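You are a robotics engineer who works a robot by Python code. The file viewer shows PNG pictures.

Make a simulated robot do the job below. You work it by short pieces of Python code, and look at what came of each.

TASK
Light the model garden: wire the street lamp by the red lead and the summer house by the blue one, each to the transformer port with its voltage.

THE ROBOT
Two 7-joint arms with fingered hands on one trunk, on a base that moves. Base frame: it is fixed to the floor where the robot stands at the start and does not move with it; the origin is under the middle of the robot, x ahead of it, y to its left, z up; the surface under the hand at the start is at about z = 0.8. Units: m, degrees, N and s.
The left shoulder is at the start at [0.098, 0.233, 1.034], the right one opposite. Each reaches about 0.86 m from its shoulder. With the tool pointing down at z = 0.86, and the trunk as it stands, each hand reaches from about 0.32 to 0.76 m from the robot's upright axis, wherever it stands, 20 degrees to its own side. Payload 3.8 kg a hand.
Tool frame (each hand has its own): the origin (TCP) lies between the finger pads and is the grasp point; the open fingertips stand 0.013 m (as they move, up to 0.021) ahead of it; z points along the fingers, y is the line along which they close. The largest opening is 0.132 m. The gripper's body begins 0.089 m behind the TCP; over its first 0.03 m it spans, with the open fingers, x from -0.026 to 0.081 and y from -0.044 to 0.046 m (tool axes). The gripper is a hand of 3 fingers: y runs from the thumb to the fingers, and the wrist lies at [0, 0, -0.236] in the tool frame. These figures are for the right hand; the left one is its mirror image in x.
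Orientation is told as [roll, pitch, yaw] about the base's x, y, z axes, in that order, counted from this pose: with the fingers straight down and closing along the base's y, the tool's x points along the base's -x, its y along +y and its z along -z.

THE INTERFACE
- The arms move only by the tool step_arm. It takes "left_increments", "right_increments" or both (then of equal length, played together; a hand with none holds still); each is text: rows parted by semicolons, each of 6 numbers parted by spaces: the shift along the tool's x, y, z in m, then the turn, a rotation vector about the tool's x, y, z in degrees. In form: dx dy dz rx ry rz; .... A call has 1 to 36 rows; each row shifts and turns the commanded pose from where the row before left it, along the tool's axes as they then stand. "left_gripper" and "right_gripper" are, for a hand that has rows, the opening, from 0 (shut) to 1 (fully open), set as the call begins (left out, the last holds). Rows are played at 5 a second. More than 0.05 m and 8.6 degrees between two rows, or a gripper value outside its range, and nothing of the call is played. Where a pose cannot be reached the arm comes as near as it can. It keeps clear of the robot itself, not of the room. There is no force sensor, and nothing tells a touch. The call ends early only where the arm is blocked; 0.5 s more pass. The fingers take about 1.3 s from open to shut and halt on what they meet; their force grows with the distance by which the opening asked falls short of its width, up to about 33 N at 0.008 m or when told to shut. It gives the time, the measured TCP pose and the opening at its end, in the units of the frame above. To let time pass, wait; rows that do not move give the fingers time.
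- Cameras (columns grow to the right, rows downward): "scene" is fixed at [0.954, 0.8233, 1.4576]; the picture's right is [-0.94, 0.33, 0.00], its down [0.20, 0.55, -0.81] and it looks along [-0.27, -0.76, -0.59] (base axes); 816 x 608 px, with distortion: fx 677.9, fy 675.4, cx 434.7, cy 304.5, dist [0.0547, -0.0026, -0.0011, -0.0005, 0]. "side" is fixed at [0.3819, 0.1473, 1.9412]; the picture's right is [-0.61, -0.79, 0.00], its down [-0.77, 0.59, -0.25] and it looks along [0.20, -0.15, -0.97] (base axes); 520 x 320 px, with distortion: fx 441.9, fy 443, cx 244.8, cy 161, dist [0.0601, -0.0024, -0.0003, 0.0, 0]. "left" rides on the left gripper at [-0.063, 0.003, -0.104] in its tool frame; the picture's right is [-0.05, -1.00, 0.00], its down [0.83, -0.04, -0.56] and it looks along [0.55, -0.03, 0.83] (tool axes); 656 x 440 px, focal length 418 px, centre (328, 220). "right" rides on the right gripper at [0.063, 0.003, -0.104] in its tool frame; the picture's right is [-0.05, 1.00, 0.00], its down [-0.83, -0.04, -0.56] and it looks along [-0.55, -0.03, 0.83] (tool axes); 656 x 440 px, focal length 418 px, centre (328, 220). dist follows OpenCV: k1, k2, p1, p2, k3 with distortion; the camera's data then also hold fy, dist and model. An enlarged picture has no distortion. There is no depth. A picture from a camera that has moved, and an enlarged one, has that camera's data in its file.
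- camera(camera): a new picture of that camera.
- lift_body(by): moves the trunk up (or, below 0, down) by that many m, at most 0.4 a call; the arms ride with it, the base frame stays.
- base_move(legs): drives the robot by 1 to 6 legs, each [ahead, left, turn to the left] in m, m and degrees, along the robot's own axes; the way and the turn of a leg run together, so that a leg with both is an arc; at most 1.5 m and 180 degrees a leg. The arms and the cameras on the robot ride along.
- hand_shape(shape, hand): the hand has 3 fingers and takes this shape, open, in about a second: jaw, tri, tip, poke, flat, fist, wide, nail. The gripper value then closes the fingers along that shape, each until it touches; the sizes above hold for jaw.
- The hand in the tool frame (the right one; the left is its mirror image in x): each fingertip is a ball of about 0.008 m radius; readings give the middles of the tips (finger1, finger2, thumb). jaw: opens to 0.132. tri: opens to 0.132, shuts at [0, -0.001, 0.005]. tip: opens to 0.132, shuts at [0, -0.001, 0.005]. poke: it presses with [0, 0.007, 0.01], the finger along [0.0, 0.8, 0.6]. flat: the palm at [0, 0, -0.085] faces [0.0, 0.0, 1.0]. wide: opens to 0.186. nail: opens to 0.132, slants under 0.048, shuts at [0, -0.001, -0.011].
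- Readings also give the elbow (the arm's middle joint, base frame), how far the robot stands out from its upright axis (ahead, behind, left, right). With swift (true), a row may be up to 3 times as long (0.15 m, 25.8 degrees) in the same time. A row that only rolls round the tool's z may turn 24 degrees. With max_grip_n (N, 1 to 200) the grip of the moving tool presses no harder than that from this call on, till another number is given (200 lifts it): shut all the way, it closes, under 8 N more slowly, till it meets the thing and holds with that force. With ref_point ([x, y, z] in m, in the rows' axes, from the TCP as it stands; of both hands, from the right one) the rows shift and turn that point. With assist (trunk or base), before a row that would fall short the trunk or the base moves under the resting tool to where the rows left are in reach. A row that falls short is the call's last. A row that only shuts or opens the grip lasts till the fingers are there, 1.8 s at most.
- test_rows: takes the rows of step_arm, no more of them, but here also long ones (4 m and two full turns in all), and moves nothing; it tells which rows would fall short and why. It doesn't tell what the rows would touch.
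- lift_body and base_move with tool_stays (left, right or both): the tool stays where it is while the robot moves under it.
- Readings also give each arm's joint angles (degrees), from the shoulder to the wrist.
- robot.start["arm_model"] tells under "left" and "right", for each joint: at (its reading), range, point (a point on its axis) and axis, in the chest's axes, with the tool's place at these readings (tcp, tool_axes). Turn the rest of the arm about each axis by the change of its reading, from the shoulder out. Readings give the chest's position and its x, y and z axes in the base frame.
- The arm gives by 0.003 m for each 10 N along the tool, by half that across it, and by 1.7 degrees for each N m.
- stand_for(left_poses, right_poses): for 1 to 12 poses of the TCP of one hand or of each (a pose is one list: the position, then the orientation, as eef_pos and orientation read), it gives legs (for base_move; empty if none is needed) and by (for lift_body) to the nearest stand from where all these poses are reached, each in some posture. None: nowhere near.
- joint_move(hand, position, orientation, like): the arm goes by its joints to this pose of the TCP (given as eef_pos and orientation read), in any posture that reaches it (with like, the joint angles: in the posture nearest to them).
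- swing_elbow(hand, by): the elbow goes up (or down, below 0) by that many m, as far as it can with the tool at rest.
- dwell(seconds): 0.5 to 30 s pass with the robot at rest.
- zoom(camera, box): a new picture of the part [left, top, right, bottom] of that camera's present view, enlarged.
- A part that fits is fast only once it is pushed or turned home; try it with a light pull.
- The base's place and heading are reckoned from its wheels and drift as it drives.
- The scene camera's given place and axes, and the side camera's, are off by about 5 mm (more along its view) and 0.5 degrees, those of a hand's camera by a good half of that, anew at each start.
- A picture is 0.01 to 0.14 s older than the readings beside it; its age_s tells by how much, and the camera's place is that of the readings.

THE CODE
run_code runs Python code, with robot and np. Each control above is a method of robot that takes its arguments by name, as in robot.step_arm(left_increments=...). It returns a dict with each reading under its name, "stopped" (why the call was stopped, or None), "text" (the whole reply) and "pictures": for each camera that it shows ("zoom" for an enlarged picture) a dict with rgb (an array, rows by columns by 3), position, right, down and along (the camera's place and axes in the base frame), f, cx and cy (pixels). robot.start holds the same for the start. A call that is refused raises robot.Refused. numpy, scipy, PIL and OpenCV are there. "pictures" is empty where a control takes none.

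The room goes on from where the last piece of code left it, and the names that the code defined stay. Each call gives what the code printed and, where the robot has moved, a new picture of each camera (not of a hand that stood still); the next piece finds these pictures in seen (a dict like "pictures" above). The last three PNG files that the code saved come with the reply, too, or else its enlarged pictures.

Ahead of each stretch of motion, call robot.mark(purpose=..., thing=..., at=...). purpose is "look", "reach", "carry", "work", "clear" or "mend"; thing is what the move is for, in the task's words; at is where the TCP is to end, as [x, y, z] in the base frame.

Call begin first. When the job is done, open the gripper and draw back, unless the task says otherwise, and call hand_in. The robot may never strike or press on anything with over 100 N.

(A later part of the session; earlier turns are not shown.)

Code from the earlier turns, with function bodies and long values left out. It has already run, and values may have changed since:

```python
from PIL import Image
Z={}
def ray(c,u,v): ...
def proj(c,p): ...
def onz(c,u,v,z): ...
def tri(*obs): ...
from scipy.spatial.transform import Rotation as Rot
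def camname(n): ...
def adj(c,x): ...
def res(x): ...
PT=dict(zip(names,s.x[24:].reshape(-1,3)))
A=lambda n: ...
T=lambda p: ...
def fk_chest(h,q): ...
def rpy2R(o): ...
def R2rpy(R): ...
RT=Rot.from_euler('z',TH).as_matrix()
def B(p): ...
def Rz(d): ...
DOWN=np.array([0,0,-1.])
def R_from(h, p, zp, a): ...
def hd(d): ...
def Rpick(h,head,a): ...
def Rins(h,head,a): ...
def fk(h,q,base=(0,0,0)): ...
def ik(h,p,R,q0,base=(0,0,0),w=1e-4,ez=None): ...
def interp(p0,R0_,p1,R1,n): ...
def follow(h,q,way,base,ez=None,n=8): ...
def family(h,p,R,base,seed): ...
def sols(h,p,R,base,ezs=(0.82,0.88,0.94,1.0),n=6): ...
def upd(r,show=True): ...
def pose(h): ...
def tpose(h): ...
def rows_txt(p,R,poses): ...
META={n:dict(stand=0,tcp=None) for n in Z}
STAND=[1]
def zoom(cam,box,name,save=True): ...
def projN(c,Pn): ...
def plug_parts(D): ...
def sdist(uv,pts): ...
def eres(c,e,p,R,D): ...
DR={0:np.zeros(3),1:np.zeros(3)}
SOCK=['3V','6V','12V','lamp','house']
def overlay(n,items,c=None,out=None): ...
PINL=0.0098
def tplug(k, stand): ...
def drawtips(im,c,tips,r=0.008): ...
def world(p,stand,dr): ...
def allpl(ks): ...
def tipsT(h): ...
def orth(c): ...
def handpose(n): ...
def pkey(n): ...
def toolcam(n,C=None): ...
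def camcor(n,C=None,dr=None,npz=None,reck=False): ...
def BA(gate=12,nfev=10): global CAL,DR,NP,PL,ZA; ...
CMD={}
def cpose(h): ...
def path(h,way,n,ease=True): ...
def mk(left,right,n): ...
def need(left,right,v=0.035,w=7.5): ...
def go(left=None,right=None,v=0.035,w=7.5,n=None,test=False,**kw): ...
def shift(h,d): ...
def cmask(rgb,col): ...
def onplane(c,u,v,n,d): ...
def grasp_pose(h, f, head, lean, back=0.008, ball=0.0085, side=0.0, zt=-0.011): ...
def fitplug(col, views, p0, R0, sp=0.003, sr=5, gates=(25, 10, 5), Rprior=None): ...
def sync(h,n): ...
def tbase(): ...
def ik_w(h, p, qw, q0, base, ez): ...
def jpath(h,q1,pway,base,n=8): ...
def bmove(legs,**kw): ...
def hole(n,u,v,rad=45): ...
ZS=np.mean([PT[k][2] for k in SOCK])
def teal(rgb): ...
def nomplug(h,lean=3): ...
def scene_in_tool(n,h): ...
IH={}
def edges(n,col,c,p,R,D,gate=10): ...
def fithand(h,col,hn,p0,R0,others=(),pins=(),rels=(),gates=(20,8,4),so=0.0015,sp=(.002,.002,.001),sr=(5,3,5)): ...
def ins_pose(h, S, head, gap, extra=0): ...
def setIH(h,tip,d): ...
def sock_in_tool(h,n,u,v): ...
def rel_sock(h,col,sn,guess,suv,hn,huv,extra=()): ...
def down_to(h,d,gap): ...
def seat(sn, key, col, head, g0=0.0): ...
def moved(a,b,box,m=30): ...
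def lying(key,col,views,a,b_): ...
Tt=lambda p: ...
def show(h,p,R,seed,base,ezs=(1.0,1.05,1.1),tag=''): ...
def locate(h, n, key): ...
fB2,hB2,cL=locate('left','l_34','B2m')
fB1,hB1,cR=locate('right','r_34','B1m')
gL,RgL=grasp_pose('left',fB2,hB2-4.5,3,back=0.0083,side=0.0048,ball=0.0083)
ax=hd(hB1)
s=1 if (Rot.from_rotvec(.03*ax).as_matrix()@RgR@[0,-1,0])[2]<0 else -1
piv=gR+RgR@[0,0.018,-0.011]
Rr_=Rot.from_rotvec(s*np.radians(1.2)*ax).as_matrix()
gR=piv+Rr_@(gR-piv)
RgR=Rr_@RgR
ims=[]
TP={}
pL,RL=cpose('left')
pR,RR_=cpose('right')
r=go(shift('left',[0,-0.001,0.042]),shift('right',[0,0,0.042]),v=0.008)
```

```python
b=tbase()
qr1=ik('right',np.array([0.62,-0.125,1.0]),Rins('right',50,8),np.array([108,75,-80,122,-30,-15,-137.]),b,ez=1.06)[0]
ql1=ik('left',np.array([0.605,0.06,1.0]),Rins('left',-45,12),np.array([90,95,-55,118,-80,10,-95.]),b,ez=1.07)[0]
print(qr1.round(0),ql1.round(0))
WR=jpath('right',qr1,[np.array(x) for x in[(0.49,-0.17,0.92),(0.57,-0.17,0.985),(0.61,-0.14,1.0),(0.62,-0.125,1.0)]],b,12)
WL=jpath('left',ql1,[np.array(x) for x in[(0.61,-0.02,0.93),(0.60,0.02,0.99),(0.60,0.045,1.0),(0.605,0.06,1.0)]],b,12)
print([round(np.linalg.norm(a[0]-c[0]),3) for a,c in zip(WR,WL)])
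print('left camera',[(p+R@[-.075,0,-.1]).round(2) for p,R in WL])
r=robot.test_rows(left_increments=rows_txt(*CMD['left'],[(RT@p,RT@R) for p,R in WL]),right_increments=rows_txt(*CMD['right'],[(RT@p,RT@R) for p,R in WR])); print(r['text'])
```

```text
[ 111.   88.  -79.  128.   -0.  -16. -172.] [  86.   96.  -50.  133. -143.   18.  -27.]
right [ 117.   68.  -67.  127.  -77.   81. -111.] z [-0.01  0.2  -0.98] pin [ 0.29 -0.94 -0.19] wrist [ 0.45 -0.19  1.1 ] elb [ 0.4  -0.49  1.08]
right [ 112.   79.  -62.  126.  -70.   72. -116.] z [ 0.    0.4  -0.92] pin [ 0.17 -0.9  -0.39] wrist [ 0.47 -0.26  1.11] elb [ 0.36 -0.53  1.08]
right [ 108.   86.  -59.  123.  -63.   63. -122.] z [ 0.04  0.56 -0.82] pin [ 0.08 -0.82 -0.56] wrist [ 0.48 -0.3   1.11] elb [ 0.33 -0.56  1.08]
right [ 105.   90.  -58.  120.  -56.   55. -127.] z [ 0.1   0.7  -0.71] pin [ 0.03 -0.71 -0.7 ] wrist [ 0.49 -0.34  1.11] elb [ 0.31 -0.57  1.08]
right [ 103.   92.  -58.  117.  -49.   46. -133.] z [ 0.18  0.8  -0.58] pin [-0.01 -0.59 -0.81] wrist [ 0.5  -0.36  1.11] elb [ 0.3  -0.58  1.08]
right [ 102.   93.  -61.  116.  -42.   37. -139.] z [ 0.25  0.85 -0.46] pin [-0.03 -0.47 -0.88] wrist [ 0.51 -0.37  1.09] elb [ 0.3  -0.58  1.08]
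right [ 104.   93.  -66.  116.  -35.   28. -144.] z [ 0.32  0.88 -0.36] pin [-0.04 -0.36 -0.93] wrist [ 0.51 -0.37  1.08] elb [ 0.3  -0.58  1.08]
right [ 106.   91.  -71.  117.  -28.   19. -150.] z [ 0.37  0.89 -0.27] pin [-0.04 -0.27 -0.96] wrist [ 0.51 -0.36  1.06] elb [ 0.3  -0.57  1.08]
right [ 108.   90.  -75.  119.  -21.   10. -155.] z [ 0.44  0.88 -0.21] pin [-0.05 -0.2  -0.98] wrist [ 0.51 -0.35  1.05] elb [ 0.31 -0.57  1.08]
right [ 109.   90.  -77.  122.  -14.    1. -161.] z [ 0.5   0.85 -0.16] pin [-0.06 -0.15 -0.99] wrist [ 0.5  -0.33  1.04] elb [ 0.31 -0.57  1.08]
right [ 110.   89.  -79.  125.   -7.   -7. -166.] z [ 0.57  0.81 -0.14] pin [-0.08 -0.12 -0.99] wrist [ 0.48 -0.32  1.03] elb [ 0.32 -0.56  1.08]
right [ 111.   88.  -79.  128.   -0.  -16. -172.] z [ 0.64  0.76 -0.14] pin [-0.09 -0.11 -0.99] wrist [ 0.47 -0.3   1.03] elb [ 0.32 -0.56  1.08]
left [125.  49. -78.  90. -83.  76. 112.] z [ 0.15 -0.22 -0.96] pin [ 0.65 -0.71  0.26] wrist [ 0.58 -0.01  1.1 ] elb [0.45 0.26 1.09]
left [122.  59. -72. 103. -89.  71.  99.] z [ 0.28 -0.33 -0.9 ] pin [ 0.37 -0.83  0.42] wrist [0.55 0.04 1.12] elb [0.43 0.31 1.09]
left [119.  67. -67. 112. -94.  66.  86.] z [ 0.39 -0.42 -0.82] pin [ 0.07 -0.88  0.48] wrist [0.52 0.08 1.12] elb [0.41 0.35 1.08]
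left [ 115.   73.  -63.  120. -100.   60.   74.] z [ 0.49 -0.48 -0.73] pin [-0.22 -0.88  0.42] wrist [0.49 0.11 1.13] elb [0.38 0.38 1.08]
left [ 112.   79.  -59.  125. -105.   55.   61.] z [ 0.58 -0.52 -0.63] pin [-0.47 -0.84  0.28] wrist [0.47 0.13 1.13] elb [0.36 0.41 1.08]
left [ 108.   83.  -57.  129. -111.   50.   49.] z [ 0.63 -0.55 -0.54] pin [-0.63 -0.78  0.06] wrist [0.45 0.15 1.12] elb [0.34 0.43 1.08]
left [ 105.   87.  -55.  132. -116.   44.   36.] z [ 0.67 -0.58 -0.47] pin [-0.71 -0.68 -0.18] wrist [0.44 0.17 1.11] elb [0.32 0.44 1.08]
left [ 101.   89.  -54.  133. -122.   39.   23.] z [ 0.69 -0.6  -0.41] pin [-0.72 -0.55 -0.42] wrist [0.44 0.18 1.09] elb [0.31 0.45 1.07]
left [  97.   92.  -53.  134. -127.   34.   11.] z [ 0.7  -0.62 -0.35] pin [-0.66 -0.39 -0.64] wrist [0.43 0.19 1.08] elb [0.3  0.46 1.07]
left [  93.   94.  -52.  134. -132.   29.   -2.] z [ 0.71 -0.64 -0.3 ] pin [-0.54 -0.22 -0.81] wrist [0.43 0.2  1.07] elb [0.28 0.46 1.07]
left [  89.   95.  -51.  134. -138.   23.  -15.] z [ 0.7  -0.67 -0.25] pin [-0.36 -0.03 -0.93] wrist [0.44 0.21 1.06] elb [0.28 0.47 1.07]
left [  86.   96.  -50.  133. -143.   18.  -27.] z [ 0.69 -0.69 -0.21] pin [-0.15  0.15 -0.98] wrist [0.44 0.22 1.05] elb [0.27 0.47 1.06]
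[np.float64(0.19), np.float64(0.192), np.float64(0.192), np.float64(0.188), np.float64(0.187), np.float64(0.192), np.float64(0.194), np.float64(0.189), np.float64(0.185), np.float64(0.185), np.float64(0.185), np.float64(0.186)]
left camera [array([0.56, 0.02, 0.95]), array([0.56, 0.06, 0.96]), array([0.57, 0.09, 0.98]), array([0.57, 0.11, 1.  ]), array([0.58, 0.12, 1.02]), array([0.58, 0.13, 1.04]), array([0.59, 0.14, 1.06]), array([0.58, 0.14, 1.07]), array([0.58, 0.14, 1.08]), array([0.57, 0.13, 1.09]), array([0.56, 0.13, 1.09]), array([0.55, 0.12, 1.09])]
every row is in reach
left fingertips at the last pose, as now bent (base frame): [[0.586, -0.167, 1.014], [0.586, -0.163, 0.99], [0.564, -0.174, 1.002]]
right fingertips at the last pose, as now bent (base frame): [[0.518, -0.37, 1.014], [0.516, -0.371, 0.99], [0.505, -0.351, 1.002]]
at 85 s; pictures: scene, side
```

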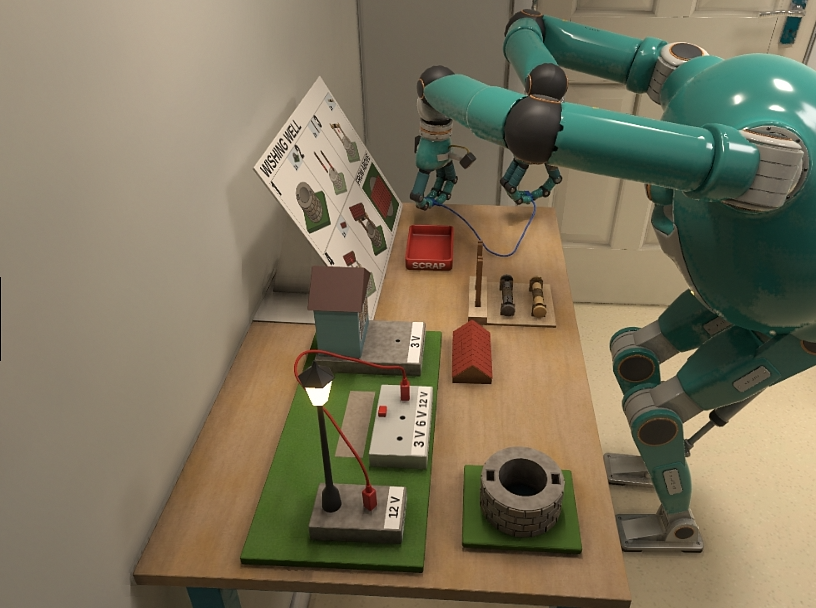

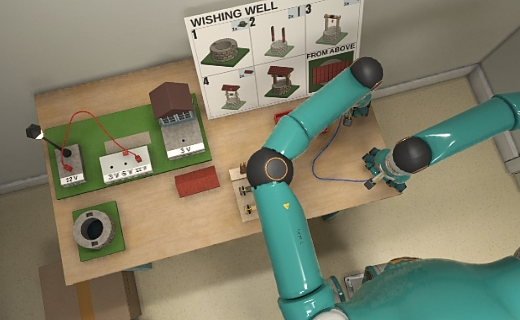

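```python
qr1=ik_w('right',np.array([0.62,-0.125,1.0]),np.array([-42,8,-128.]),np.array([108,88,-75,120.]),b,1.07)
ql1=ik_w('left',np.array([0.605,0.06,1.0]),np.array([-80,16,-90.]),np.array([90,95,-55,122.]),b,1.08)
WR=jpath('right',qr1,[np.array(x) for x in[(0.49,-0.17,0.92),(0.57,-0.17,0.985),(0.61,-0.14,1.0),(0.62,-0.125,1.0)]],b,12)
WL=jpath('left',ql1,[np.array(x) for x in[(0.61,-0.02,0.93),(0.60,0.02,0.99),(0.60,0.045,1.0),(0.605,0.06,1.0)]],b,12)
print('left camera',[(p+R@[-.075,0,-.1]).round(2) for p,R in WL])
t=robot.test_rows(left_increments=rows_txt(*CMD['left'],[(RT@p,RT@R) for p,R in WL]),right_increments=rows_txt(*CMD['right'],[(RT@p,RT@R) for p,R in WR])); print(t['text'])
if 'every row is in reach' in t['text']:
    robot.mark(purpose='carry',thing='blue lead',at=list(B(WL[-1][0])))
    r=go(WL[:7],WR[:7],v=0.025,w=8.3)
    zoom('scene',[360,50,620,280],'s_38'); zoom('side',[230,30,430,200],'d_38')
```

```text
right [ 117.   67.  -66.  129.  -80.   83. -107.] z [ 0.05  0.17 -0.98] pin [ 0.29 -0.95 -0.15] wrist [ 0.44 -0.18  1.1 ] elb [ 0.41 -0.48  1.08]
right [ 112.   77.  -60.  129.  -77.   76. -109.] z [ 0.09  0.33 -0.94] pin [ 0.17 -0.94 -0.31] wrist [ 0.45 -0.24  1.12] elb [ 0.37 -0.53  1.08]
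right [ 108.   83.  -55.  127.  -73.   69. -111.] z [ 0.14  0.46 -0.88] pin [ 0.09 -0.89 -0.45] wrist [ 0.46 -0.28  1.13] elb [ 0.34 -0.55  1.08]
right [ 105.   86.  -52.  124.  -70.   63. -113.] z [ 0.19  0.58 -0.8 ] pin [ 0.02 -0.81 -0.58] wrist [ 0.47 -0.31  1.13] elb [ 0.33 -0.56  1.08]
right [ 103.   88.  -51.  120.  -66.   56. -115.] z [ 0.24  0.67 -0.7 ] pin [-0.03 -0.72 -0.69] wrist [ 0.49 -0.33  1.14] elb [ 0.32 -0.57  1.08]
right [ 102.   89.  -52.  117.  -63.   49. -117.] z [ 0.29  0.73 -0.62] pin [-0.07 -0.63 -0.78] wrist [ 0.5  -0.34  1.13] elb [ 0.31 -0.57  1.07]
right [ 102.   89.  -55.  115.  -59.   42. -118.] z [ 0.32  0.78 -0.53] pin [-0.09 -0.54 -0.84] wrist [ 0.51 -0.35  1.12] elb [ 0.31 -0.57  1.07]
right [ 104.   87.  -59.  114.  -56.   35. -120.] z [ 0.33  0.82 -0.46] pin [-0.1  -0.45 -0.89] wrist [ 0.52 -0.35  1.11] elb [ 0.32 -0.56  1.07]
right [ 105.   87.  -63.  114.  -52.   28. -122.] z [ 0.36  0.85 -0.38] pin [-0.12 -0.37 -0.92] wrist [ 0.53 -0.34  1.09] elb [ 0.33 -0.56  1.07]
right [ 105.   87.  -66.  115.  -49.   22. -124.] z [ 0.39  0.87 -0.32] pin [-0.13 -0.29 -0.95] wrist [ 0.52 -0.34  1.07] elb [ 0.33 -0.56  1.07]
right [ 106.   87.  -69.  116.  -45.   15. -126.] z [ 0.42  0.87 -0.25] pin [-0.14 -0.21 -0.97] wrist [ 0.52 -0.33  1.06] elb [ 0.33 -0.56  1.07]
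right [ 106.   87.  -71.  118.  -42.    8. -128.] z [ 0.46  0.87 -0.19] pin [-0.16 -0.14 -0.98] wrist [ 0.51 -0.33  1.05] elb [ 0.33 -0.56  1.07]
left [126.  49. -79.  87. -78.  76. 106.] z [ 0.08 -0.25 -0.97] pin [ 0.64 -0.73  0.24] wrist [ 0.6 -0.   1.1] elb [0.45 0.26 1.09]
left [123.  58. -73.  96. -78.  71.  89.] z [ 0.15 -0.38 -0.91] pin [ 0.35 -0.84  0.41] wrist [0.58 0.05 1.12] elb [0.43 0.31 1.09]
left [120.  66. -69. 103. -78.  65.  71.] z [ 0.22 -0.48 -0.85] pin [ 0.03 -0.87  0.5 ] wrist [0.56 0.09 1.13] elb [0.41 0.35 1.09]
left [117.  73. -65. 109. -79.  60.  53.] z [ 0.29 -0.56 -0.78] pin [-0.29 -0.83  0.48] wrist [0.54 0.13 1.14] elb [0.39 0.38 1.09]
left [114.  78. -62. 113. -79.  54.  35.] z [ 0.35 -0.62 -0.7 ] pin [-0.57 -0.74  0.36] wrist [0.52 0.15 1.14] elb [0.36 0.4  1.09]
left [112.  83. -59. 117. -79.  49.  17.] z [ 0.4  -0.66 -0.64] pin [-0.77 -0.62  0.16] wrist [0.5  0.18 1.14] elb [0.34 0.42 1.09]
left [109.  86. -59. 119. -79.  43.  -1.] z [ 0.44 -0.69 -0.58] pin [-0.87 -0.49 -0.08] wrist [0.5  0.19 1.13] elb [0.33 0.43 1.08]
left [107.  89. -58. 121. -79.  38. -19.] z [ 0.47 -0.71 -0.52] pin [-0.88 -0.34 -0.33] wrist [0.49 0.21 1.12] elb [0.31 0.44 1.08]
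left [104.  92. -58. 122. -80.  32. -36.] z [ 0.5  -0.73 -0.47] pin [-0.8  -0.18 -0.57] wrist [0.48 0.22 1.11] elb [0.3  0.45 1.08]
left [101.  94. -57. 124. -80.  27. -54.] z [ 0.52 -0.74 -0.42] pin [-0.65 -0.02 -0.76] wrist [0.48 0.23 1.1 ] elb [0.29 0.46 1.08]
left [ 99.  95. -58. 124. -80.  21. -72.] z [ 0.54 -0.76 -0.37] pin [-0.43  0.13 -0.89] wrist [0.47 0.23 1.09] elb [0.28 0.46 1.08]
left [ 97.  96. -58. 125. -80.  16. -90.] z [ 0.56 -0.77 -0.31] pin [-0.18  0.26 -0.95] wrist [0.47 0.24 1.07] elb [0.27 0.47 1.08]
left camera [array([0.56, 0.02, 0.95]), array([0.57, 0.06, 0.96]), array([0.59, 0.09, 0.98]), array([0.6 , 0.11, 1.  ]), array([0.61, 0.13, 1.02]), array([0.62, 0.13, 1.04]), array([0.62, 0.13, 1.06]), array([0.62, 0.13, 1.08]), array([0.61, 0.13, 1.09]), array([0.6 , 0.13, 1.1 ]), array([0.58, 0.12, 1.1 ]), array([0.56, 0.12, 1.1 ])]
every row is in reach
left fingertips at the last pose, as now bent (base frame): [[0.589, -0.17, 1.015], [0.588, -0.163, 0.992], [0.565, -0.172, 1.003]]
right fingertips at the last pose, as now bent (base frame): [[0.522, -0.371, 1.014], [0.518, -0.372, 0.99], [0.505, -0.354, 1.004]]
rows 20 stopped None t 89.4
left T [0.599  0.0302 0.9954] read-cmd mm [-1.   0.5  0.3] deg [-0.3 -0.1 -0. ] w 0.0067 q [108.  87. -59. 119. -79.  42.  -2.] elb [0.32 0.43 1.09]
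   tips [[-0.0116, 0.0095, -0.012], [0.0117, 0.0108, -0.0112], [-0.0002, -0.0125, -0.0125]]
right T [ 0.588  -0.1641  0.9931] read-cmd mm [ 1.  -0.4  0.6] deg [0.1 0.1 0.1] w 0.0074 q [ 100.   87.  -53.  115.  -61.   42. -118.] elb [ 0.32 -0.57  1.08]
   tips [[0.0125, 0.0109, -0.0127], [-0.0127, 0.0117, -0.0106], [-0.0002, -0.0123, -0.0128]]
at 90 s; pictures: scene, right, left, side, s_38.png, d_38.png
```

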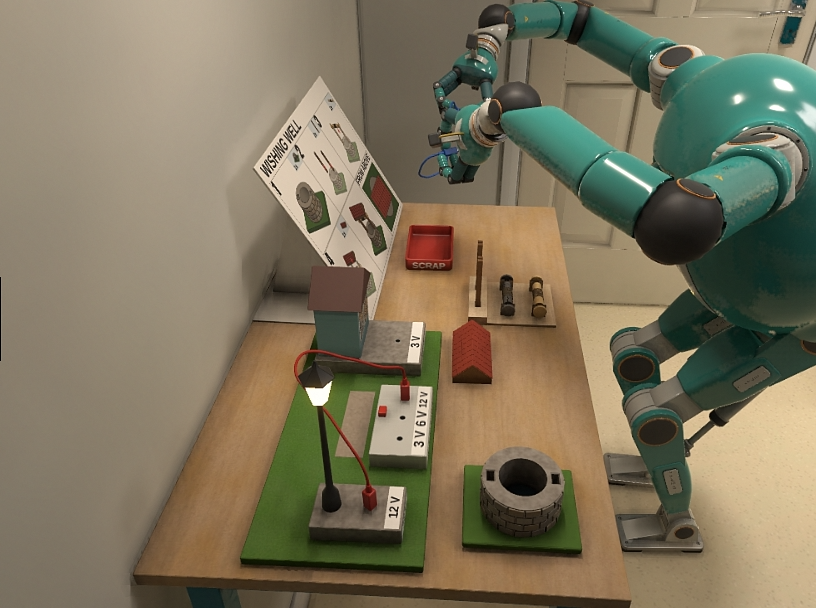

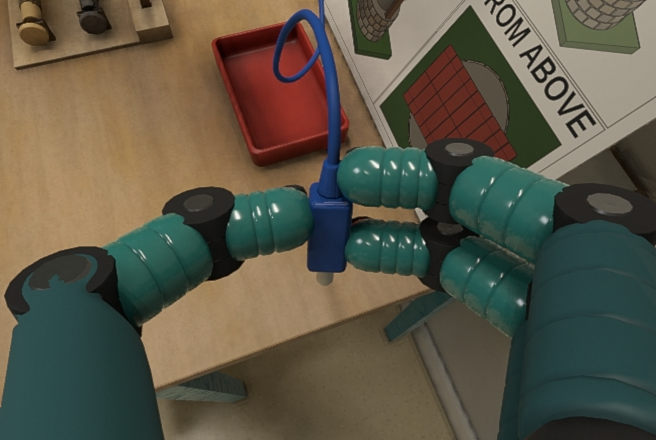

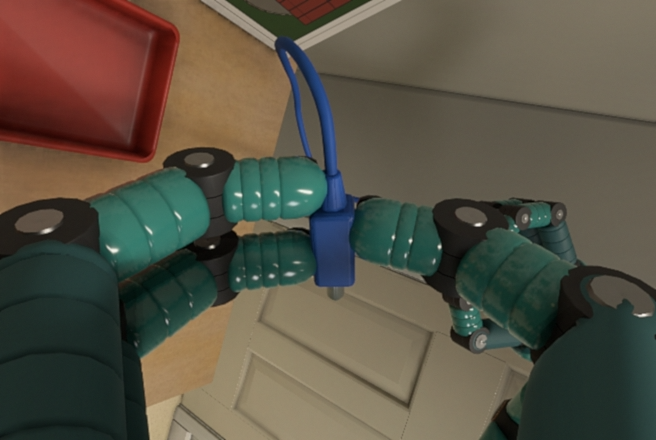

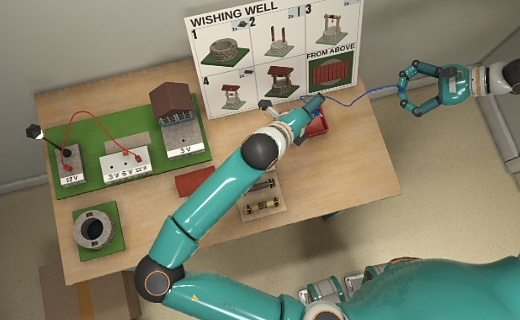

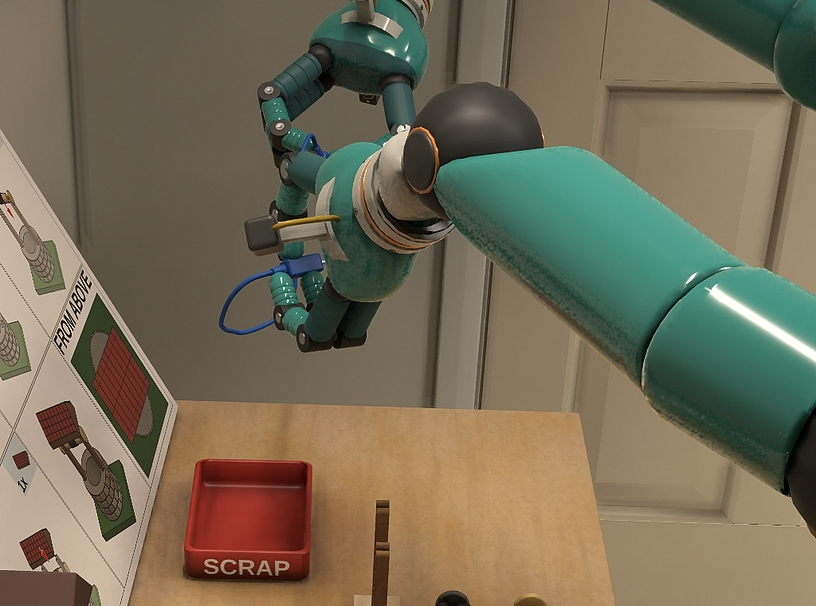

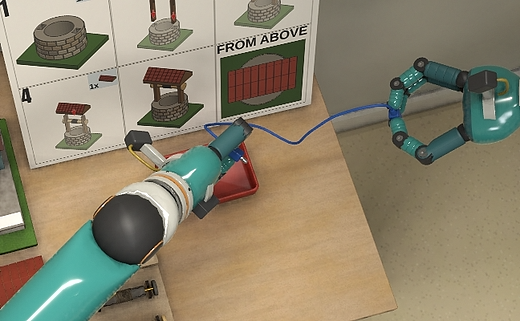

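```python
r=go(WL[7:],WR[7:],v=0.025,w=8.3)
zoom('scene',[360,50,620,280],'s_39'); zoom('side',[230,30,430,200],'d_39')
```

```text
rows 13 stopped None t 92.7
left T [0.6049 0.0595 0.9994] read-cmd mm [-0.1 -0.5 -0.6] deg [-0.1 -0.   0.2] w 0.0066 q [ 94.  96. -55. 125. -79.  16. -92.] elb [0.27 0.46 1.08]
   tips [[-0.0116, 0.0095, -0.012], [0.0117, 0.0108, -0.0112], [-0.0002, -0.0125, -0.0125]]
right T [ 0.6196 -0.1258  1.0001] read-cmd mm [-0.4 -0.8  0.1] deg [ 0.1 -0.   0.4] w 0.0073 q [  95.   84.  -58.  118.  -62.   12. -110.] elb [ 0.33 -0.57  1.05]
   tips [[0.0125, 0.0109, -0.0127], [-0.0127, 0.0117, -0.0106], [-0.0002, -0.0123, -0.0128]]
at 93 s; pictures: scene, right, left, side, s_39.png, d_39.png
```

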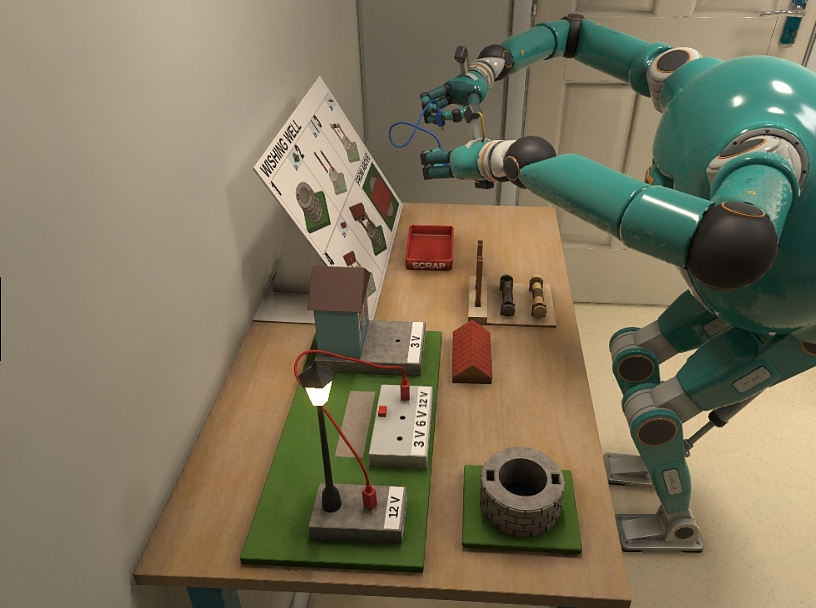

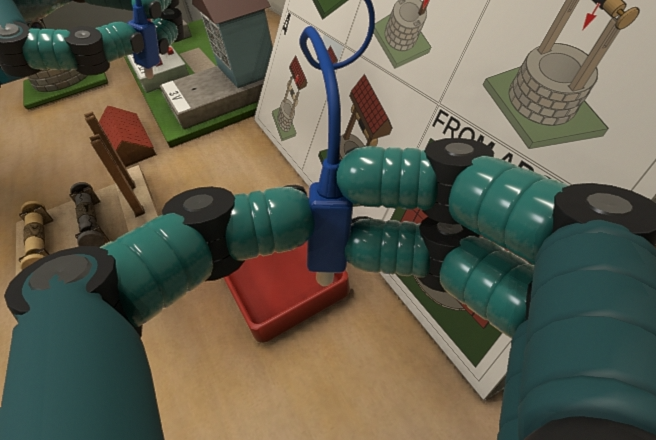

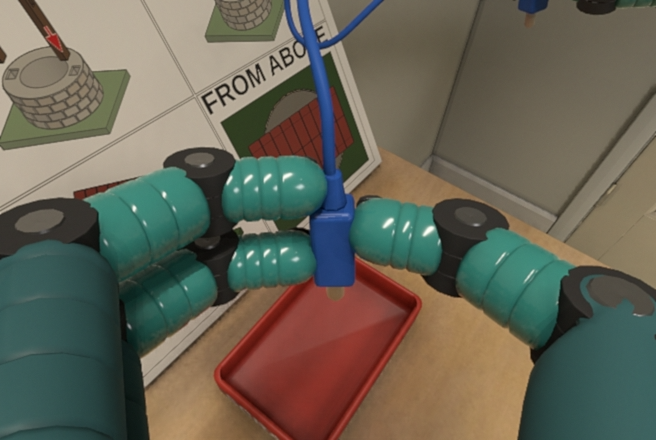

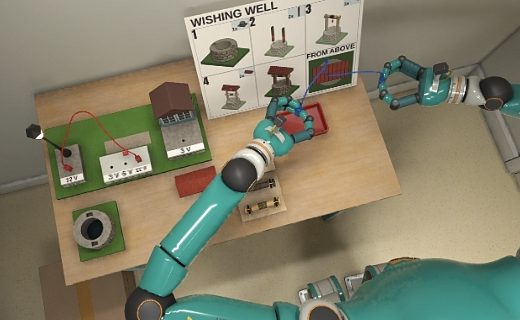

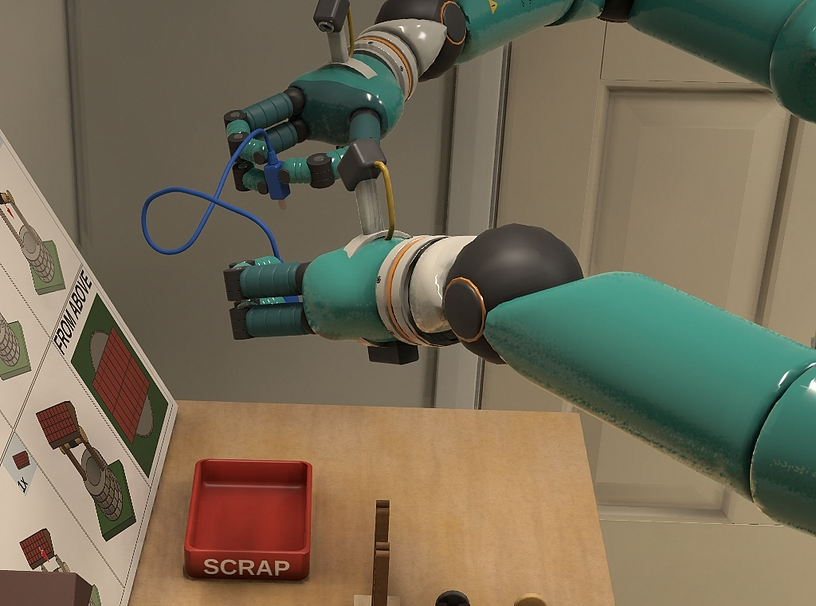

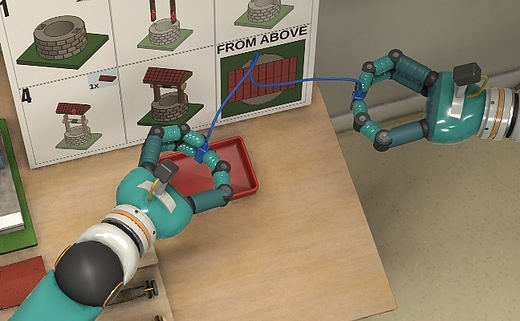

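```python
zoom('left',[190,110,470,320],'l_39',save=False); zoom('right',[190,110,470,320],'r_39',save=False)
zoom('right',[95,5,205,90],'r_39x',save=False); zoom('scene',[415,90,475,140],'s_39r',save=False)
Image.fromarray(np.hstack([Z['l_39']['rgb'],Z['r_39']['rgb']])).save('a.png'); Image.fromarray(Z['r_39x']['rgb']).save('b.png'); Image.fromarray(Z['s_39r']['rgb']).save('c.png')
```

```text
at 93 s; pictures: a.png, b.png, c.png
```

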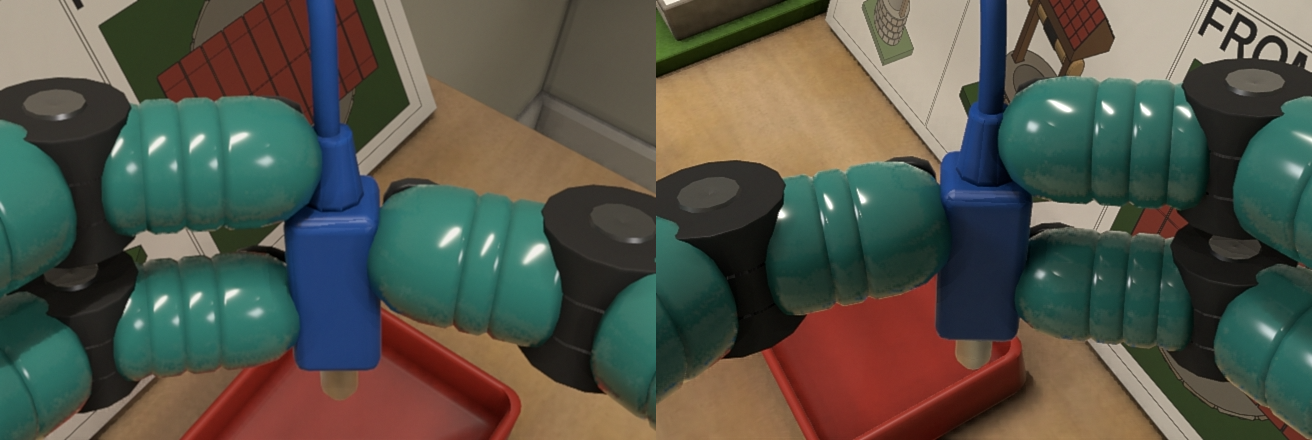

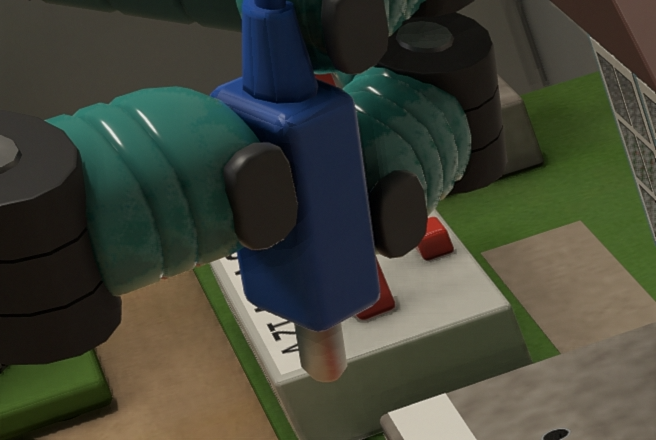

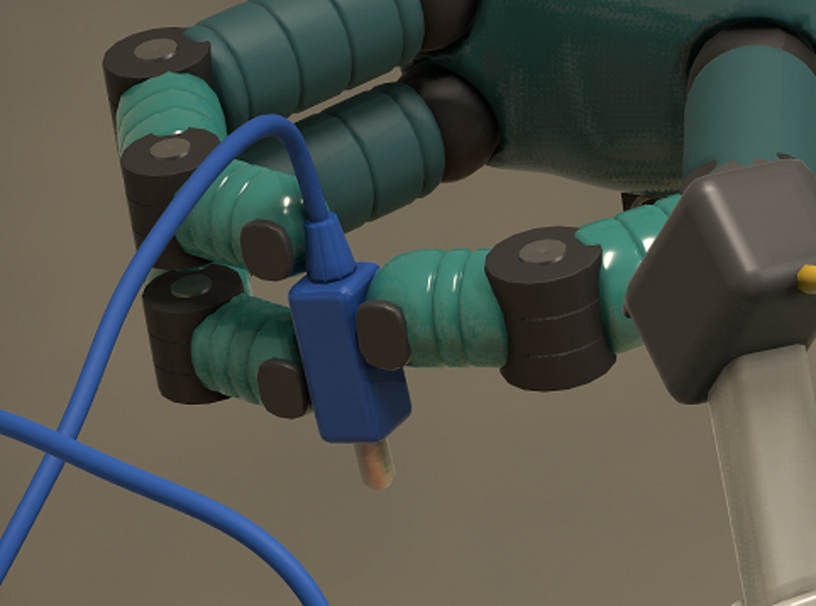

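```python
def scene_in_tool(n,h):
    if camname(n) in('left','right'): c=dict(camcor(n,reck=True)); p,R=META[n]['poses'][h]
    else:
        c=dict(camcor(n)); p,R=META[n]['poses'][h]; st=META[n]['stand']; p=world(p,st,DR); R=Rz(np.degrees(DR[st][2]))@R
    c['position']=R.T@(c['position']-p)
    for a in('right','down','along'): c[a]=R.T@c[a]
    return c
IH['left']=fithand('left','B',['l_39'],*nomplug('left',2),others=['r_39x'],pins=[('l_39',339.5,382),('r_39x',323,358)],rels=[('l_39',331,131),('r_39x',266,4)],so=0.003)
IH['right']=fithand('right','B',['r_39'],*nomplug('right',3),others=['s_39r'],pins=[('r_39',317,351.5),('s_39r',377,472)],rels=[('r_39',334,111),('s_39r',320,217)],so=0.003)
b=tbase(); b4=(-0.04,0.385,0)
robot.mark(purpose='carry',thing='blue lead',at=list(B([0.53,0.32,1.0])))
r=bmove([[b4[0]-b[0],b4[1]-b[1],0]])
```

```text
left cost 46.6 face [ 0.0194 -0.0023 -0.0087] pin dir [ 0.9957 -0.0884  0.0267] tip [ 0.0291 -0.0032 -0.0084] rot [ 0.8 -0.4  5.1] sd mm [0.24 0.06 0.28] deg [0.7 0.2 0.1] cam off [ 0.0007  0.0019 -0.0007]
right cost 68.1 face [-0.0196 -0.0019 -0.0079] pin dir [-0.9927 -0.1043  0.0607] tip [-0.0293 -0.0029 -0.0073] rot [-1.   0.6 -6. ] sd mm [0.26 0.06 0.34] deg [0.7 0.3 0.1] cam off [-0.0022  0.0008 -0.0041]
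right [0.5299 0.3221 1.0009] read-cmd [-0.6  0.1  0.9] [ 0.1 -0.1  0.2] 0.0073
left [0.5176 0.5086 0.9994] read-cmd [ 2.1  1.6 -0.6] [-0.1  0.   0.1] 0.0066
stopped None base [-0.042  0.385  0.091] t 97.4
at 97 s; pictures: scene, right, left, side, ov_left.png, ov_right.png
```

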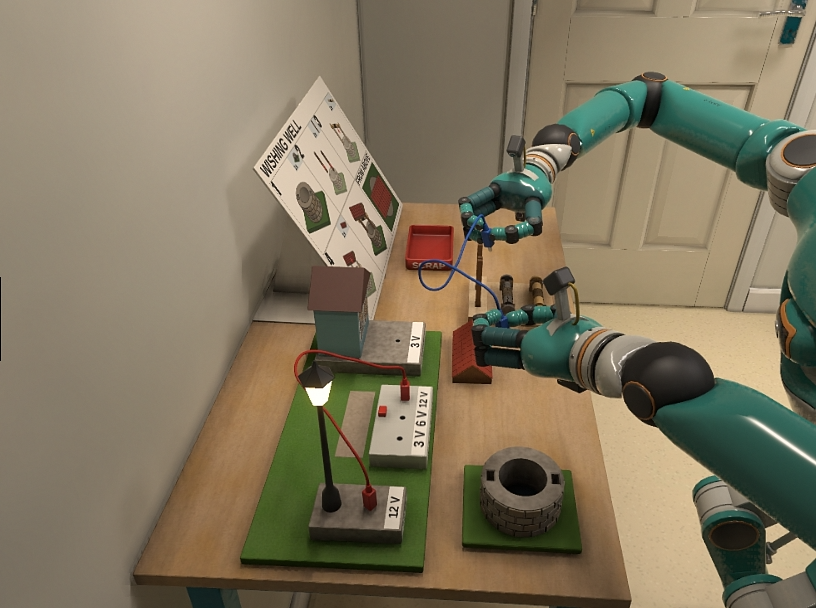

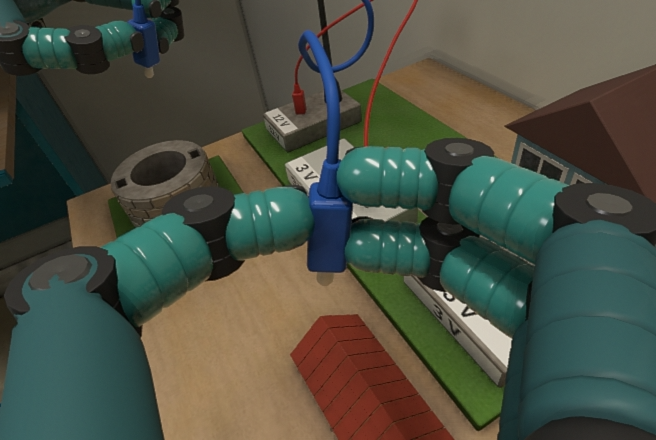

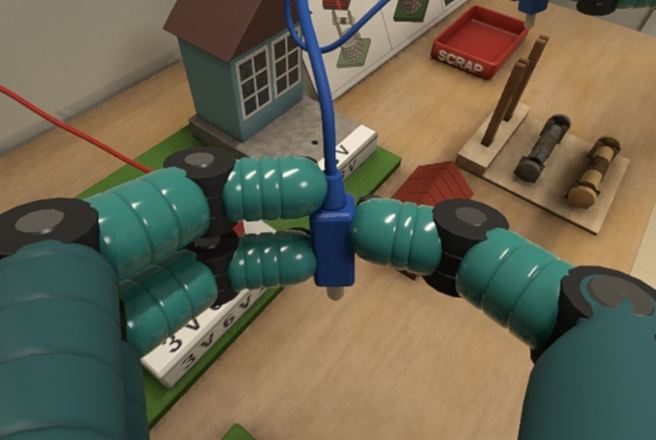

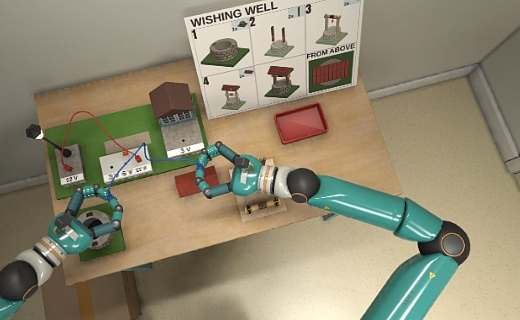

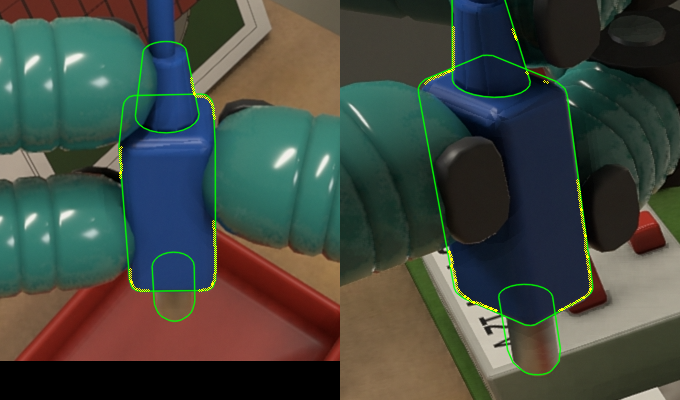

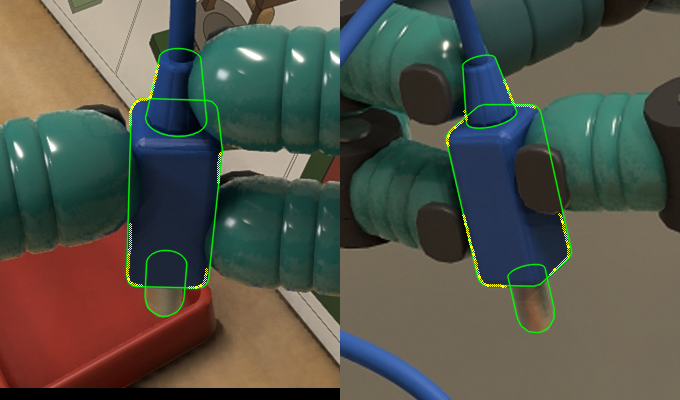

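```python
zoom('left',[265,108,365,178],'l_40h'); zoom('right',[190,110,470,320],'r_40',save=False)
sync('left','l_40h'); sync('right','r_40')
uv=hole('l_40h',320,218); S=RT.T@onz(camcor('l_40h',reck=True),*uv,ZS); dS=S-RT.T@PT['house']; dS[2]=0; print(uv,S,dS)
DR[STAND[0]]=np.r_[-(RT@dS)[:2],0]
SK={k:RT.T@PT[k]+dS for k in SOCK}
for h in IH: IH[h]=(IH[h][0]+np.array([(-1 if h=='right' else 1)*0.0006,0,0.0008]),IH[h][1])
def ins_pose(h,S,head,gap,extra=0):
    p,Q=IH[h]; d=Q[:,0]; z=np.array([0,0,1.])-d*d[2]; z/=np.linalg.norm(z)
    W=np.column_stack([DOWN,hd(head),np.cross(DOWN,hd(head))]); R=W@np.column_stack([d,z,np.cross(d,z)]).T
    R=Rot.from_rotvec(np.radians(extra)*np.cross(hd(head),DOWN)).as_matrix()@R
    return np.array(S)+[0,0,gap]-R@(p+PINL*d),R
eR=ins_pose('right',SK['house'],-35,0.02,3); print('z axis',eR[1][:,2],'y axis',eR[1][:,1])
home=ins_pose('right',SK['house'],-35,-PINL,3)
for nm,t in[('palm corners',[[-.028,y,z] for y in(-.046,.046) for z in(-.085,-.138)]),('under box',[[-.051,y,z] for y in(-.01,.01) for z in(-.106,-.135)]),('wrist',[[0,0,-.236]])]:
    print(nm,[(home[0]+home[1]@np.array(x)).round(3) for x in t])
b=tbase()
qr1=ik('right',*eR,np.array([130,12,-119,64,45,-99,-142.]),b,ez=1.06)[0]; print(qr1.round(0))
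WR=jpath('right',qr1,[np.array([0.585,0.345,1.0]),np.array([0.63,0.35,0.975]),eR[0]],b,9); WR[-1]=eR
pL,RL=cpose('left'); WL=[(np.array([0.56,0.535,1.0]),RL),(np.array([0.60,0.55,0.965]),RL)]
r=go(WL,WR,test=True,v=0.025,w=6.5)
```

```text
[327.1135 217.6246] [0.6498 0.3456 0.8366] [-0.0028 -0.0047  0.    ]
z axis [ 0.8139 -0.5699 -0.1129] y axis [-0.5608 -0.8214  0.1038]
palm corners [array([0.61 , 0.426, 0.833]), array([0.567, 0.456, 0.839]), array([0.559, 0.35 , 0.843]), array([0.516, 0.38 , 0.849])]
under box [array([0.57 , 0.408, 0.816]), array([0.546, 0.424, 0.82 ]), array([0.558, 0.391, 0.819]), array([0.535, 0.408, 0.822])]
wrist [array([0.466, 0.475, 0.883])]
[ 130.   18. -113.   73.   38. -102. -151.]
right [  99.   83.  -67.  118.  -51.   -1. -115.] z [ 0.52  0.85 -0.08] pin [-0.22  0.05 -0.97] wrist [0.43 0.13 1.02] elb [ 0.25 -0.11  1.04]
right [ 103.   80.  -74.  118.  -40.  -13. -119.] z [ 0.6  0.8 -0. ] pin [-0.27  0.2  -0.94] wrist [0.43 0.15 1.  ] elb [ 0.27 -0.1   1.05]
right [ 107.   76.  -79.  119.  -29.  -26. -124.] z [0.71 0.71 0.03] pin [-0.29  0.33 -0.9 ] wrist [0.42 0.18 0.99] elb [ 0.28 -0.08  1.05]
right [ 110.   72.  -82.  120.  -18.  -39. -128.] z [0.8  0.59 0.02] pin [-0.29  0.43 -0.86] wrist [0.41 0.21 0.99] elb [ 0.3  -0.06  1.05]
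right [ 113.   67.  -83.  120.   -7.  -52. -133.] z [ 0.89  0.46 -0.03] pin [-0.28  0.49 -0.83] wrist [0.41 0.24 0.99] elb [ 0.32 -0.04  1.05]
right [ 116.   61.  -83.  117.    4.  -64. -137.] z [ 0.95  0.3  -0.13] pin [-0.27  0.52 -0.81] wrist [0.41 0.28 1.  ] elb [ 0.34 -0.01  1.05]
right [ 118.   53.  -83.  112.   16.  -77. -142.] z [ 0.96  0.1  -0.25] pin [-0.27  0.51 -0.82] wrist [0.41 0.32 1.01] elb [0.36 0.03 1.06]
right [ 122.   43.  -85.  100.   27.  -90. -147.] z [ 0.91 -0.15 -0.38] pin [-0.27  0.45 -0.85] wrist [0.43 0.38 1.01] elb [0.37 0.09 1.06]
right [ 129.   20. -106.   73.   38. -102. -151.] z [ 0.79 -0.57 -0.21] pin [-0.19  0.09 -0.98] wrist [0.47 0.48 0.93] elb [0.37 0.22 1.06]
25 every row is in reach
left fingertips at the last pose, as now bent (base frame): [[0.774, 0.283, 0.981], [0.773, 0.289, 0.957], [0.75, 0.281, 0.969]]
right fingertips at the last pose, as now bent (base frame): [[0.725, 0.062, 0.9], [0.722, 0.062, 0.876], [0.742, 0.075, 0.885]]
at 97 s; pictures: scene, side, l_40h.png
```

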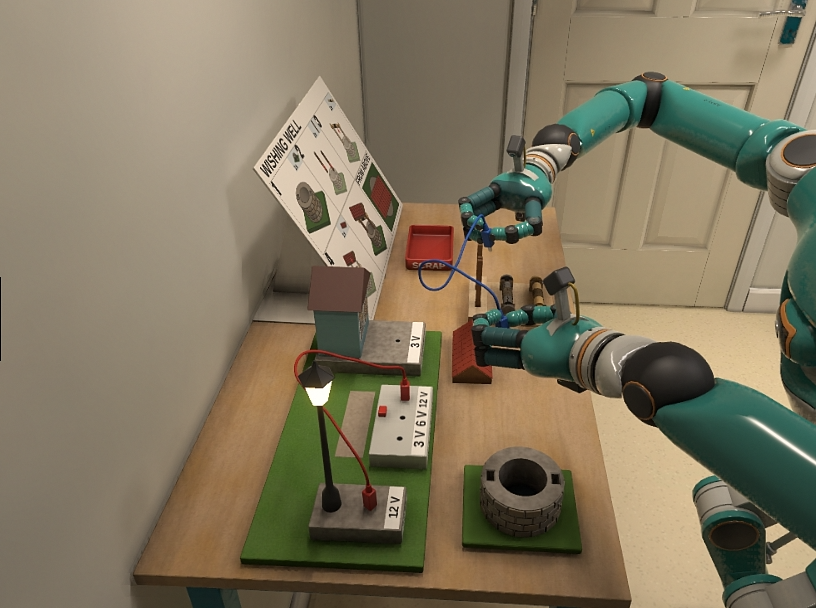

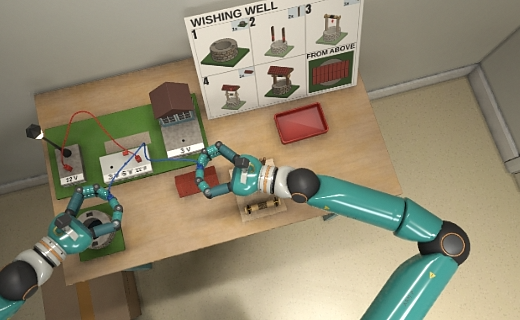

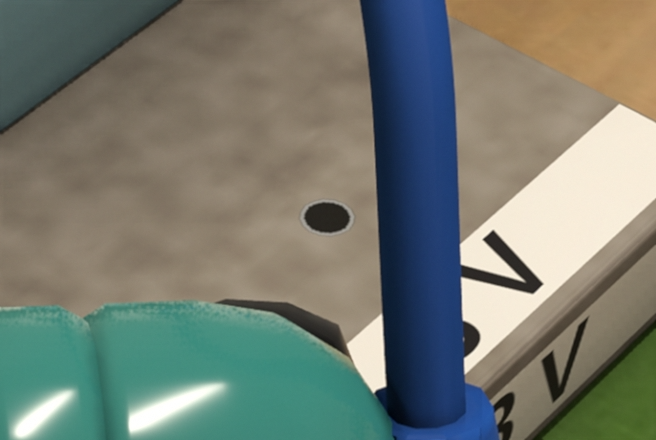

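```python
robot.mark(purpose='carry',thing='blue lead',at=list(B(eR[0])))
r=go(WL,WR,v=0.025,w=6.5)
zoom('right',[240,200,420,340],'r_41'); zoom('scene',[320,270,600,500],'s_41'); zoom('scene',[368,295,428,355],'s_41r')
```

```text
rows 25 stopped None t 102.7
left T [0.5991 0.5496 0.966 ] read-cmd mm [-0.9 -0.4  1. ] deg [0.  0.1 0.1] w 0.0066 q [  82.   85.  -44.  104.  -57.   26. -125.] elb [0.22 0.9  1.02]
   tips [[-0.0116, 0.0095, -0.012], [0.0117, 0.0108, -0.0112], [-0.0002, -0.0125, -0.0125]]
right T [0.6586 0.3408 0.8843] read-cmd mm [ 0.6  0.6 -1.4] deg [-0.   0.3 -0.1] w 0.007 q [ 129.   17. -112.   71.   36. -102. -152.] elb [0.37 0.23 1.06]
   tips [[0.0124, 0.01, -0.0119], [-0.0127, 0.0117, -0.0106], [-0.0002, -0.0123, -0.0128]]
at 103 s; pictures: scene, right, left, side, r_41.png, s_41.png, s_41r.png
```

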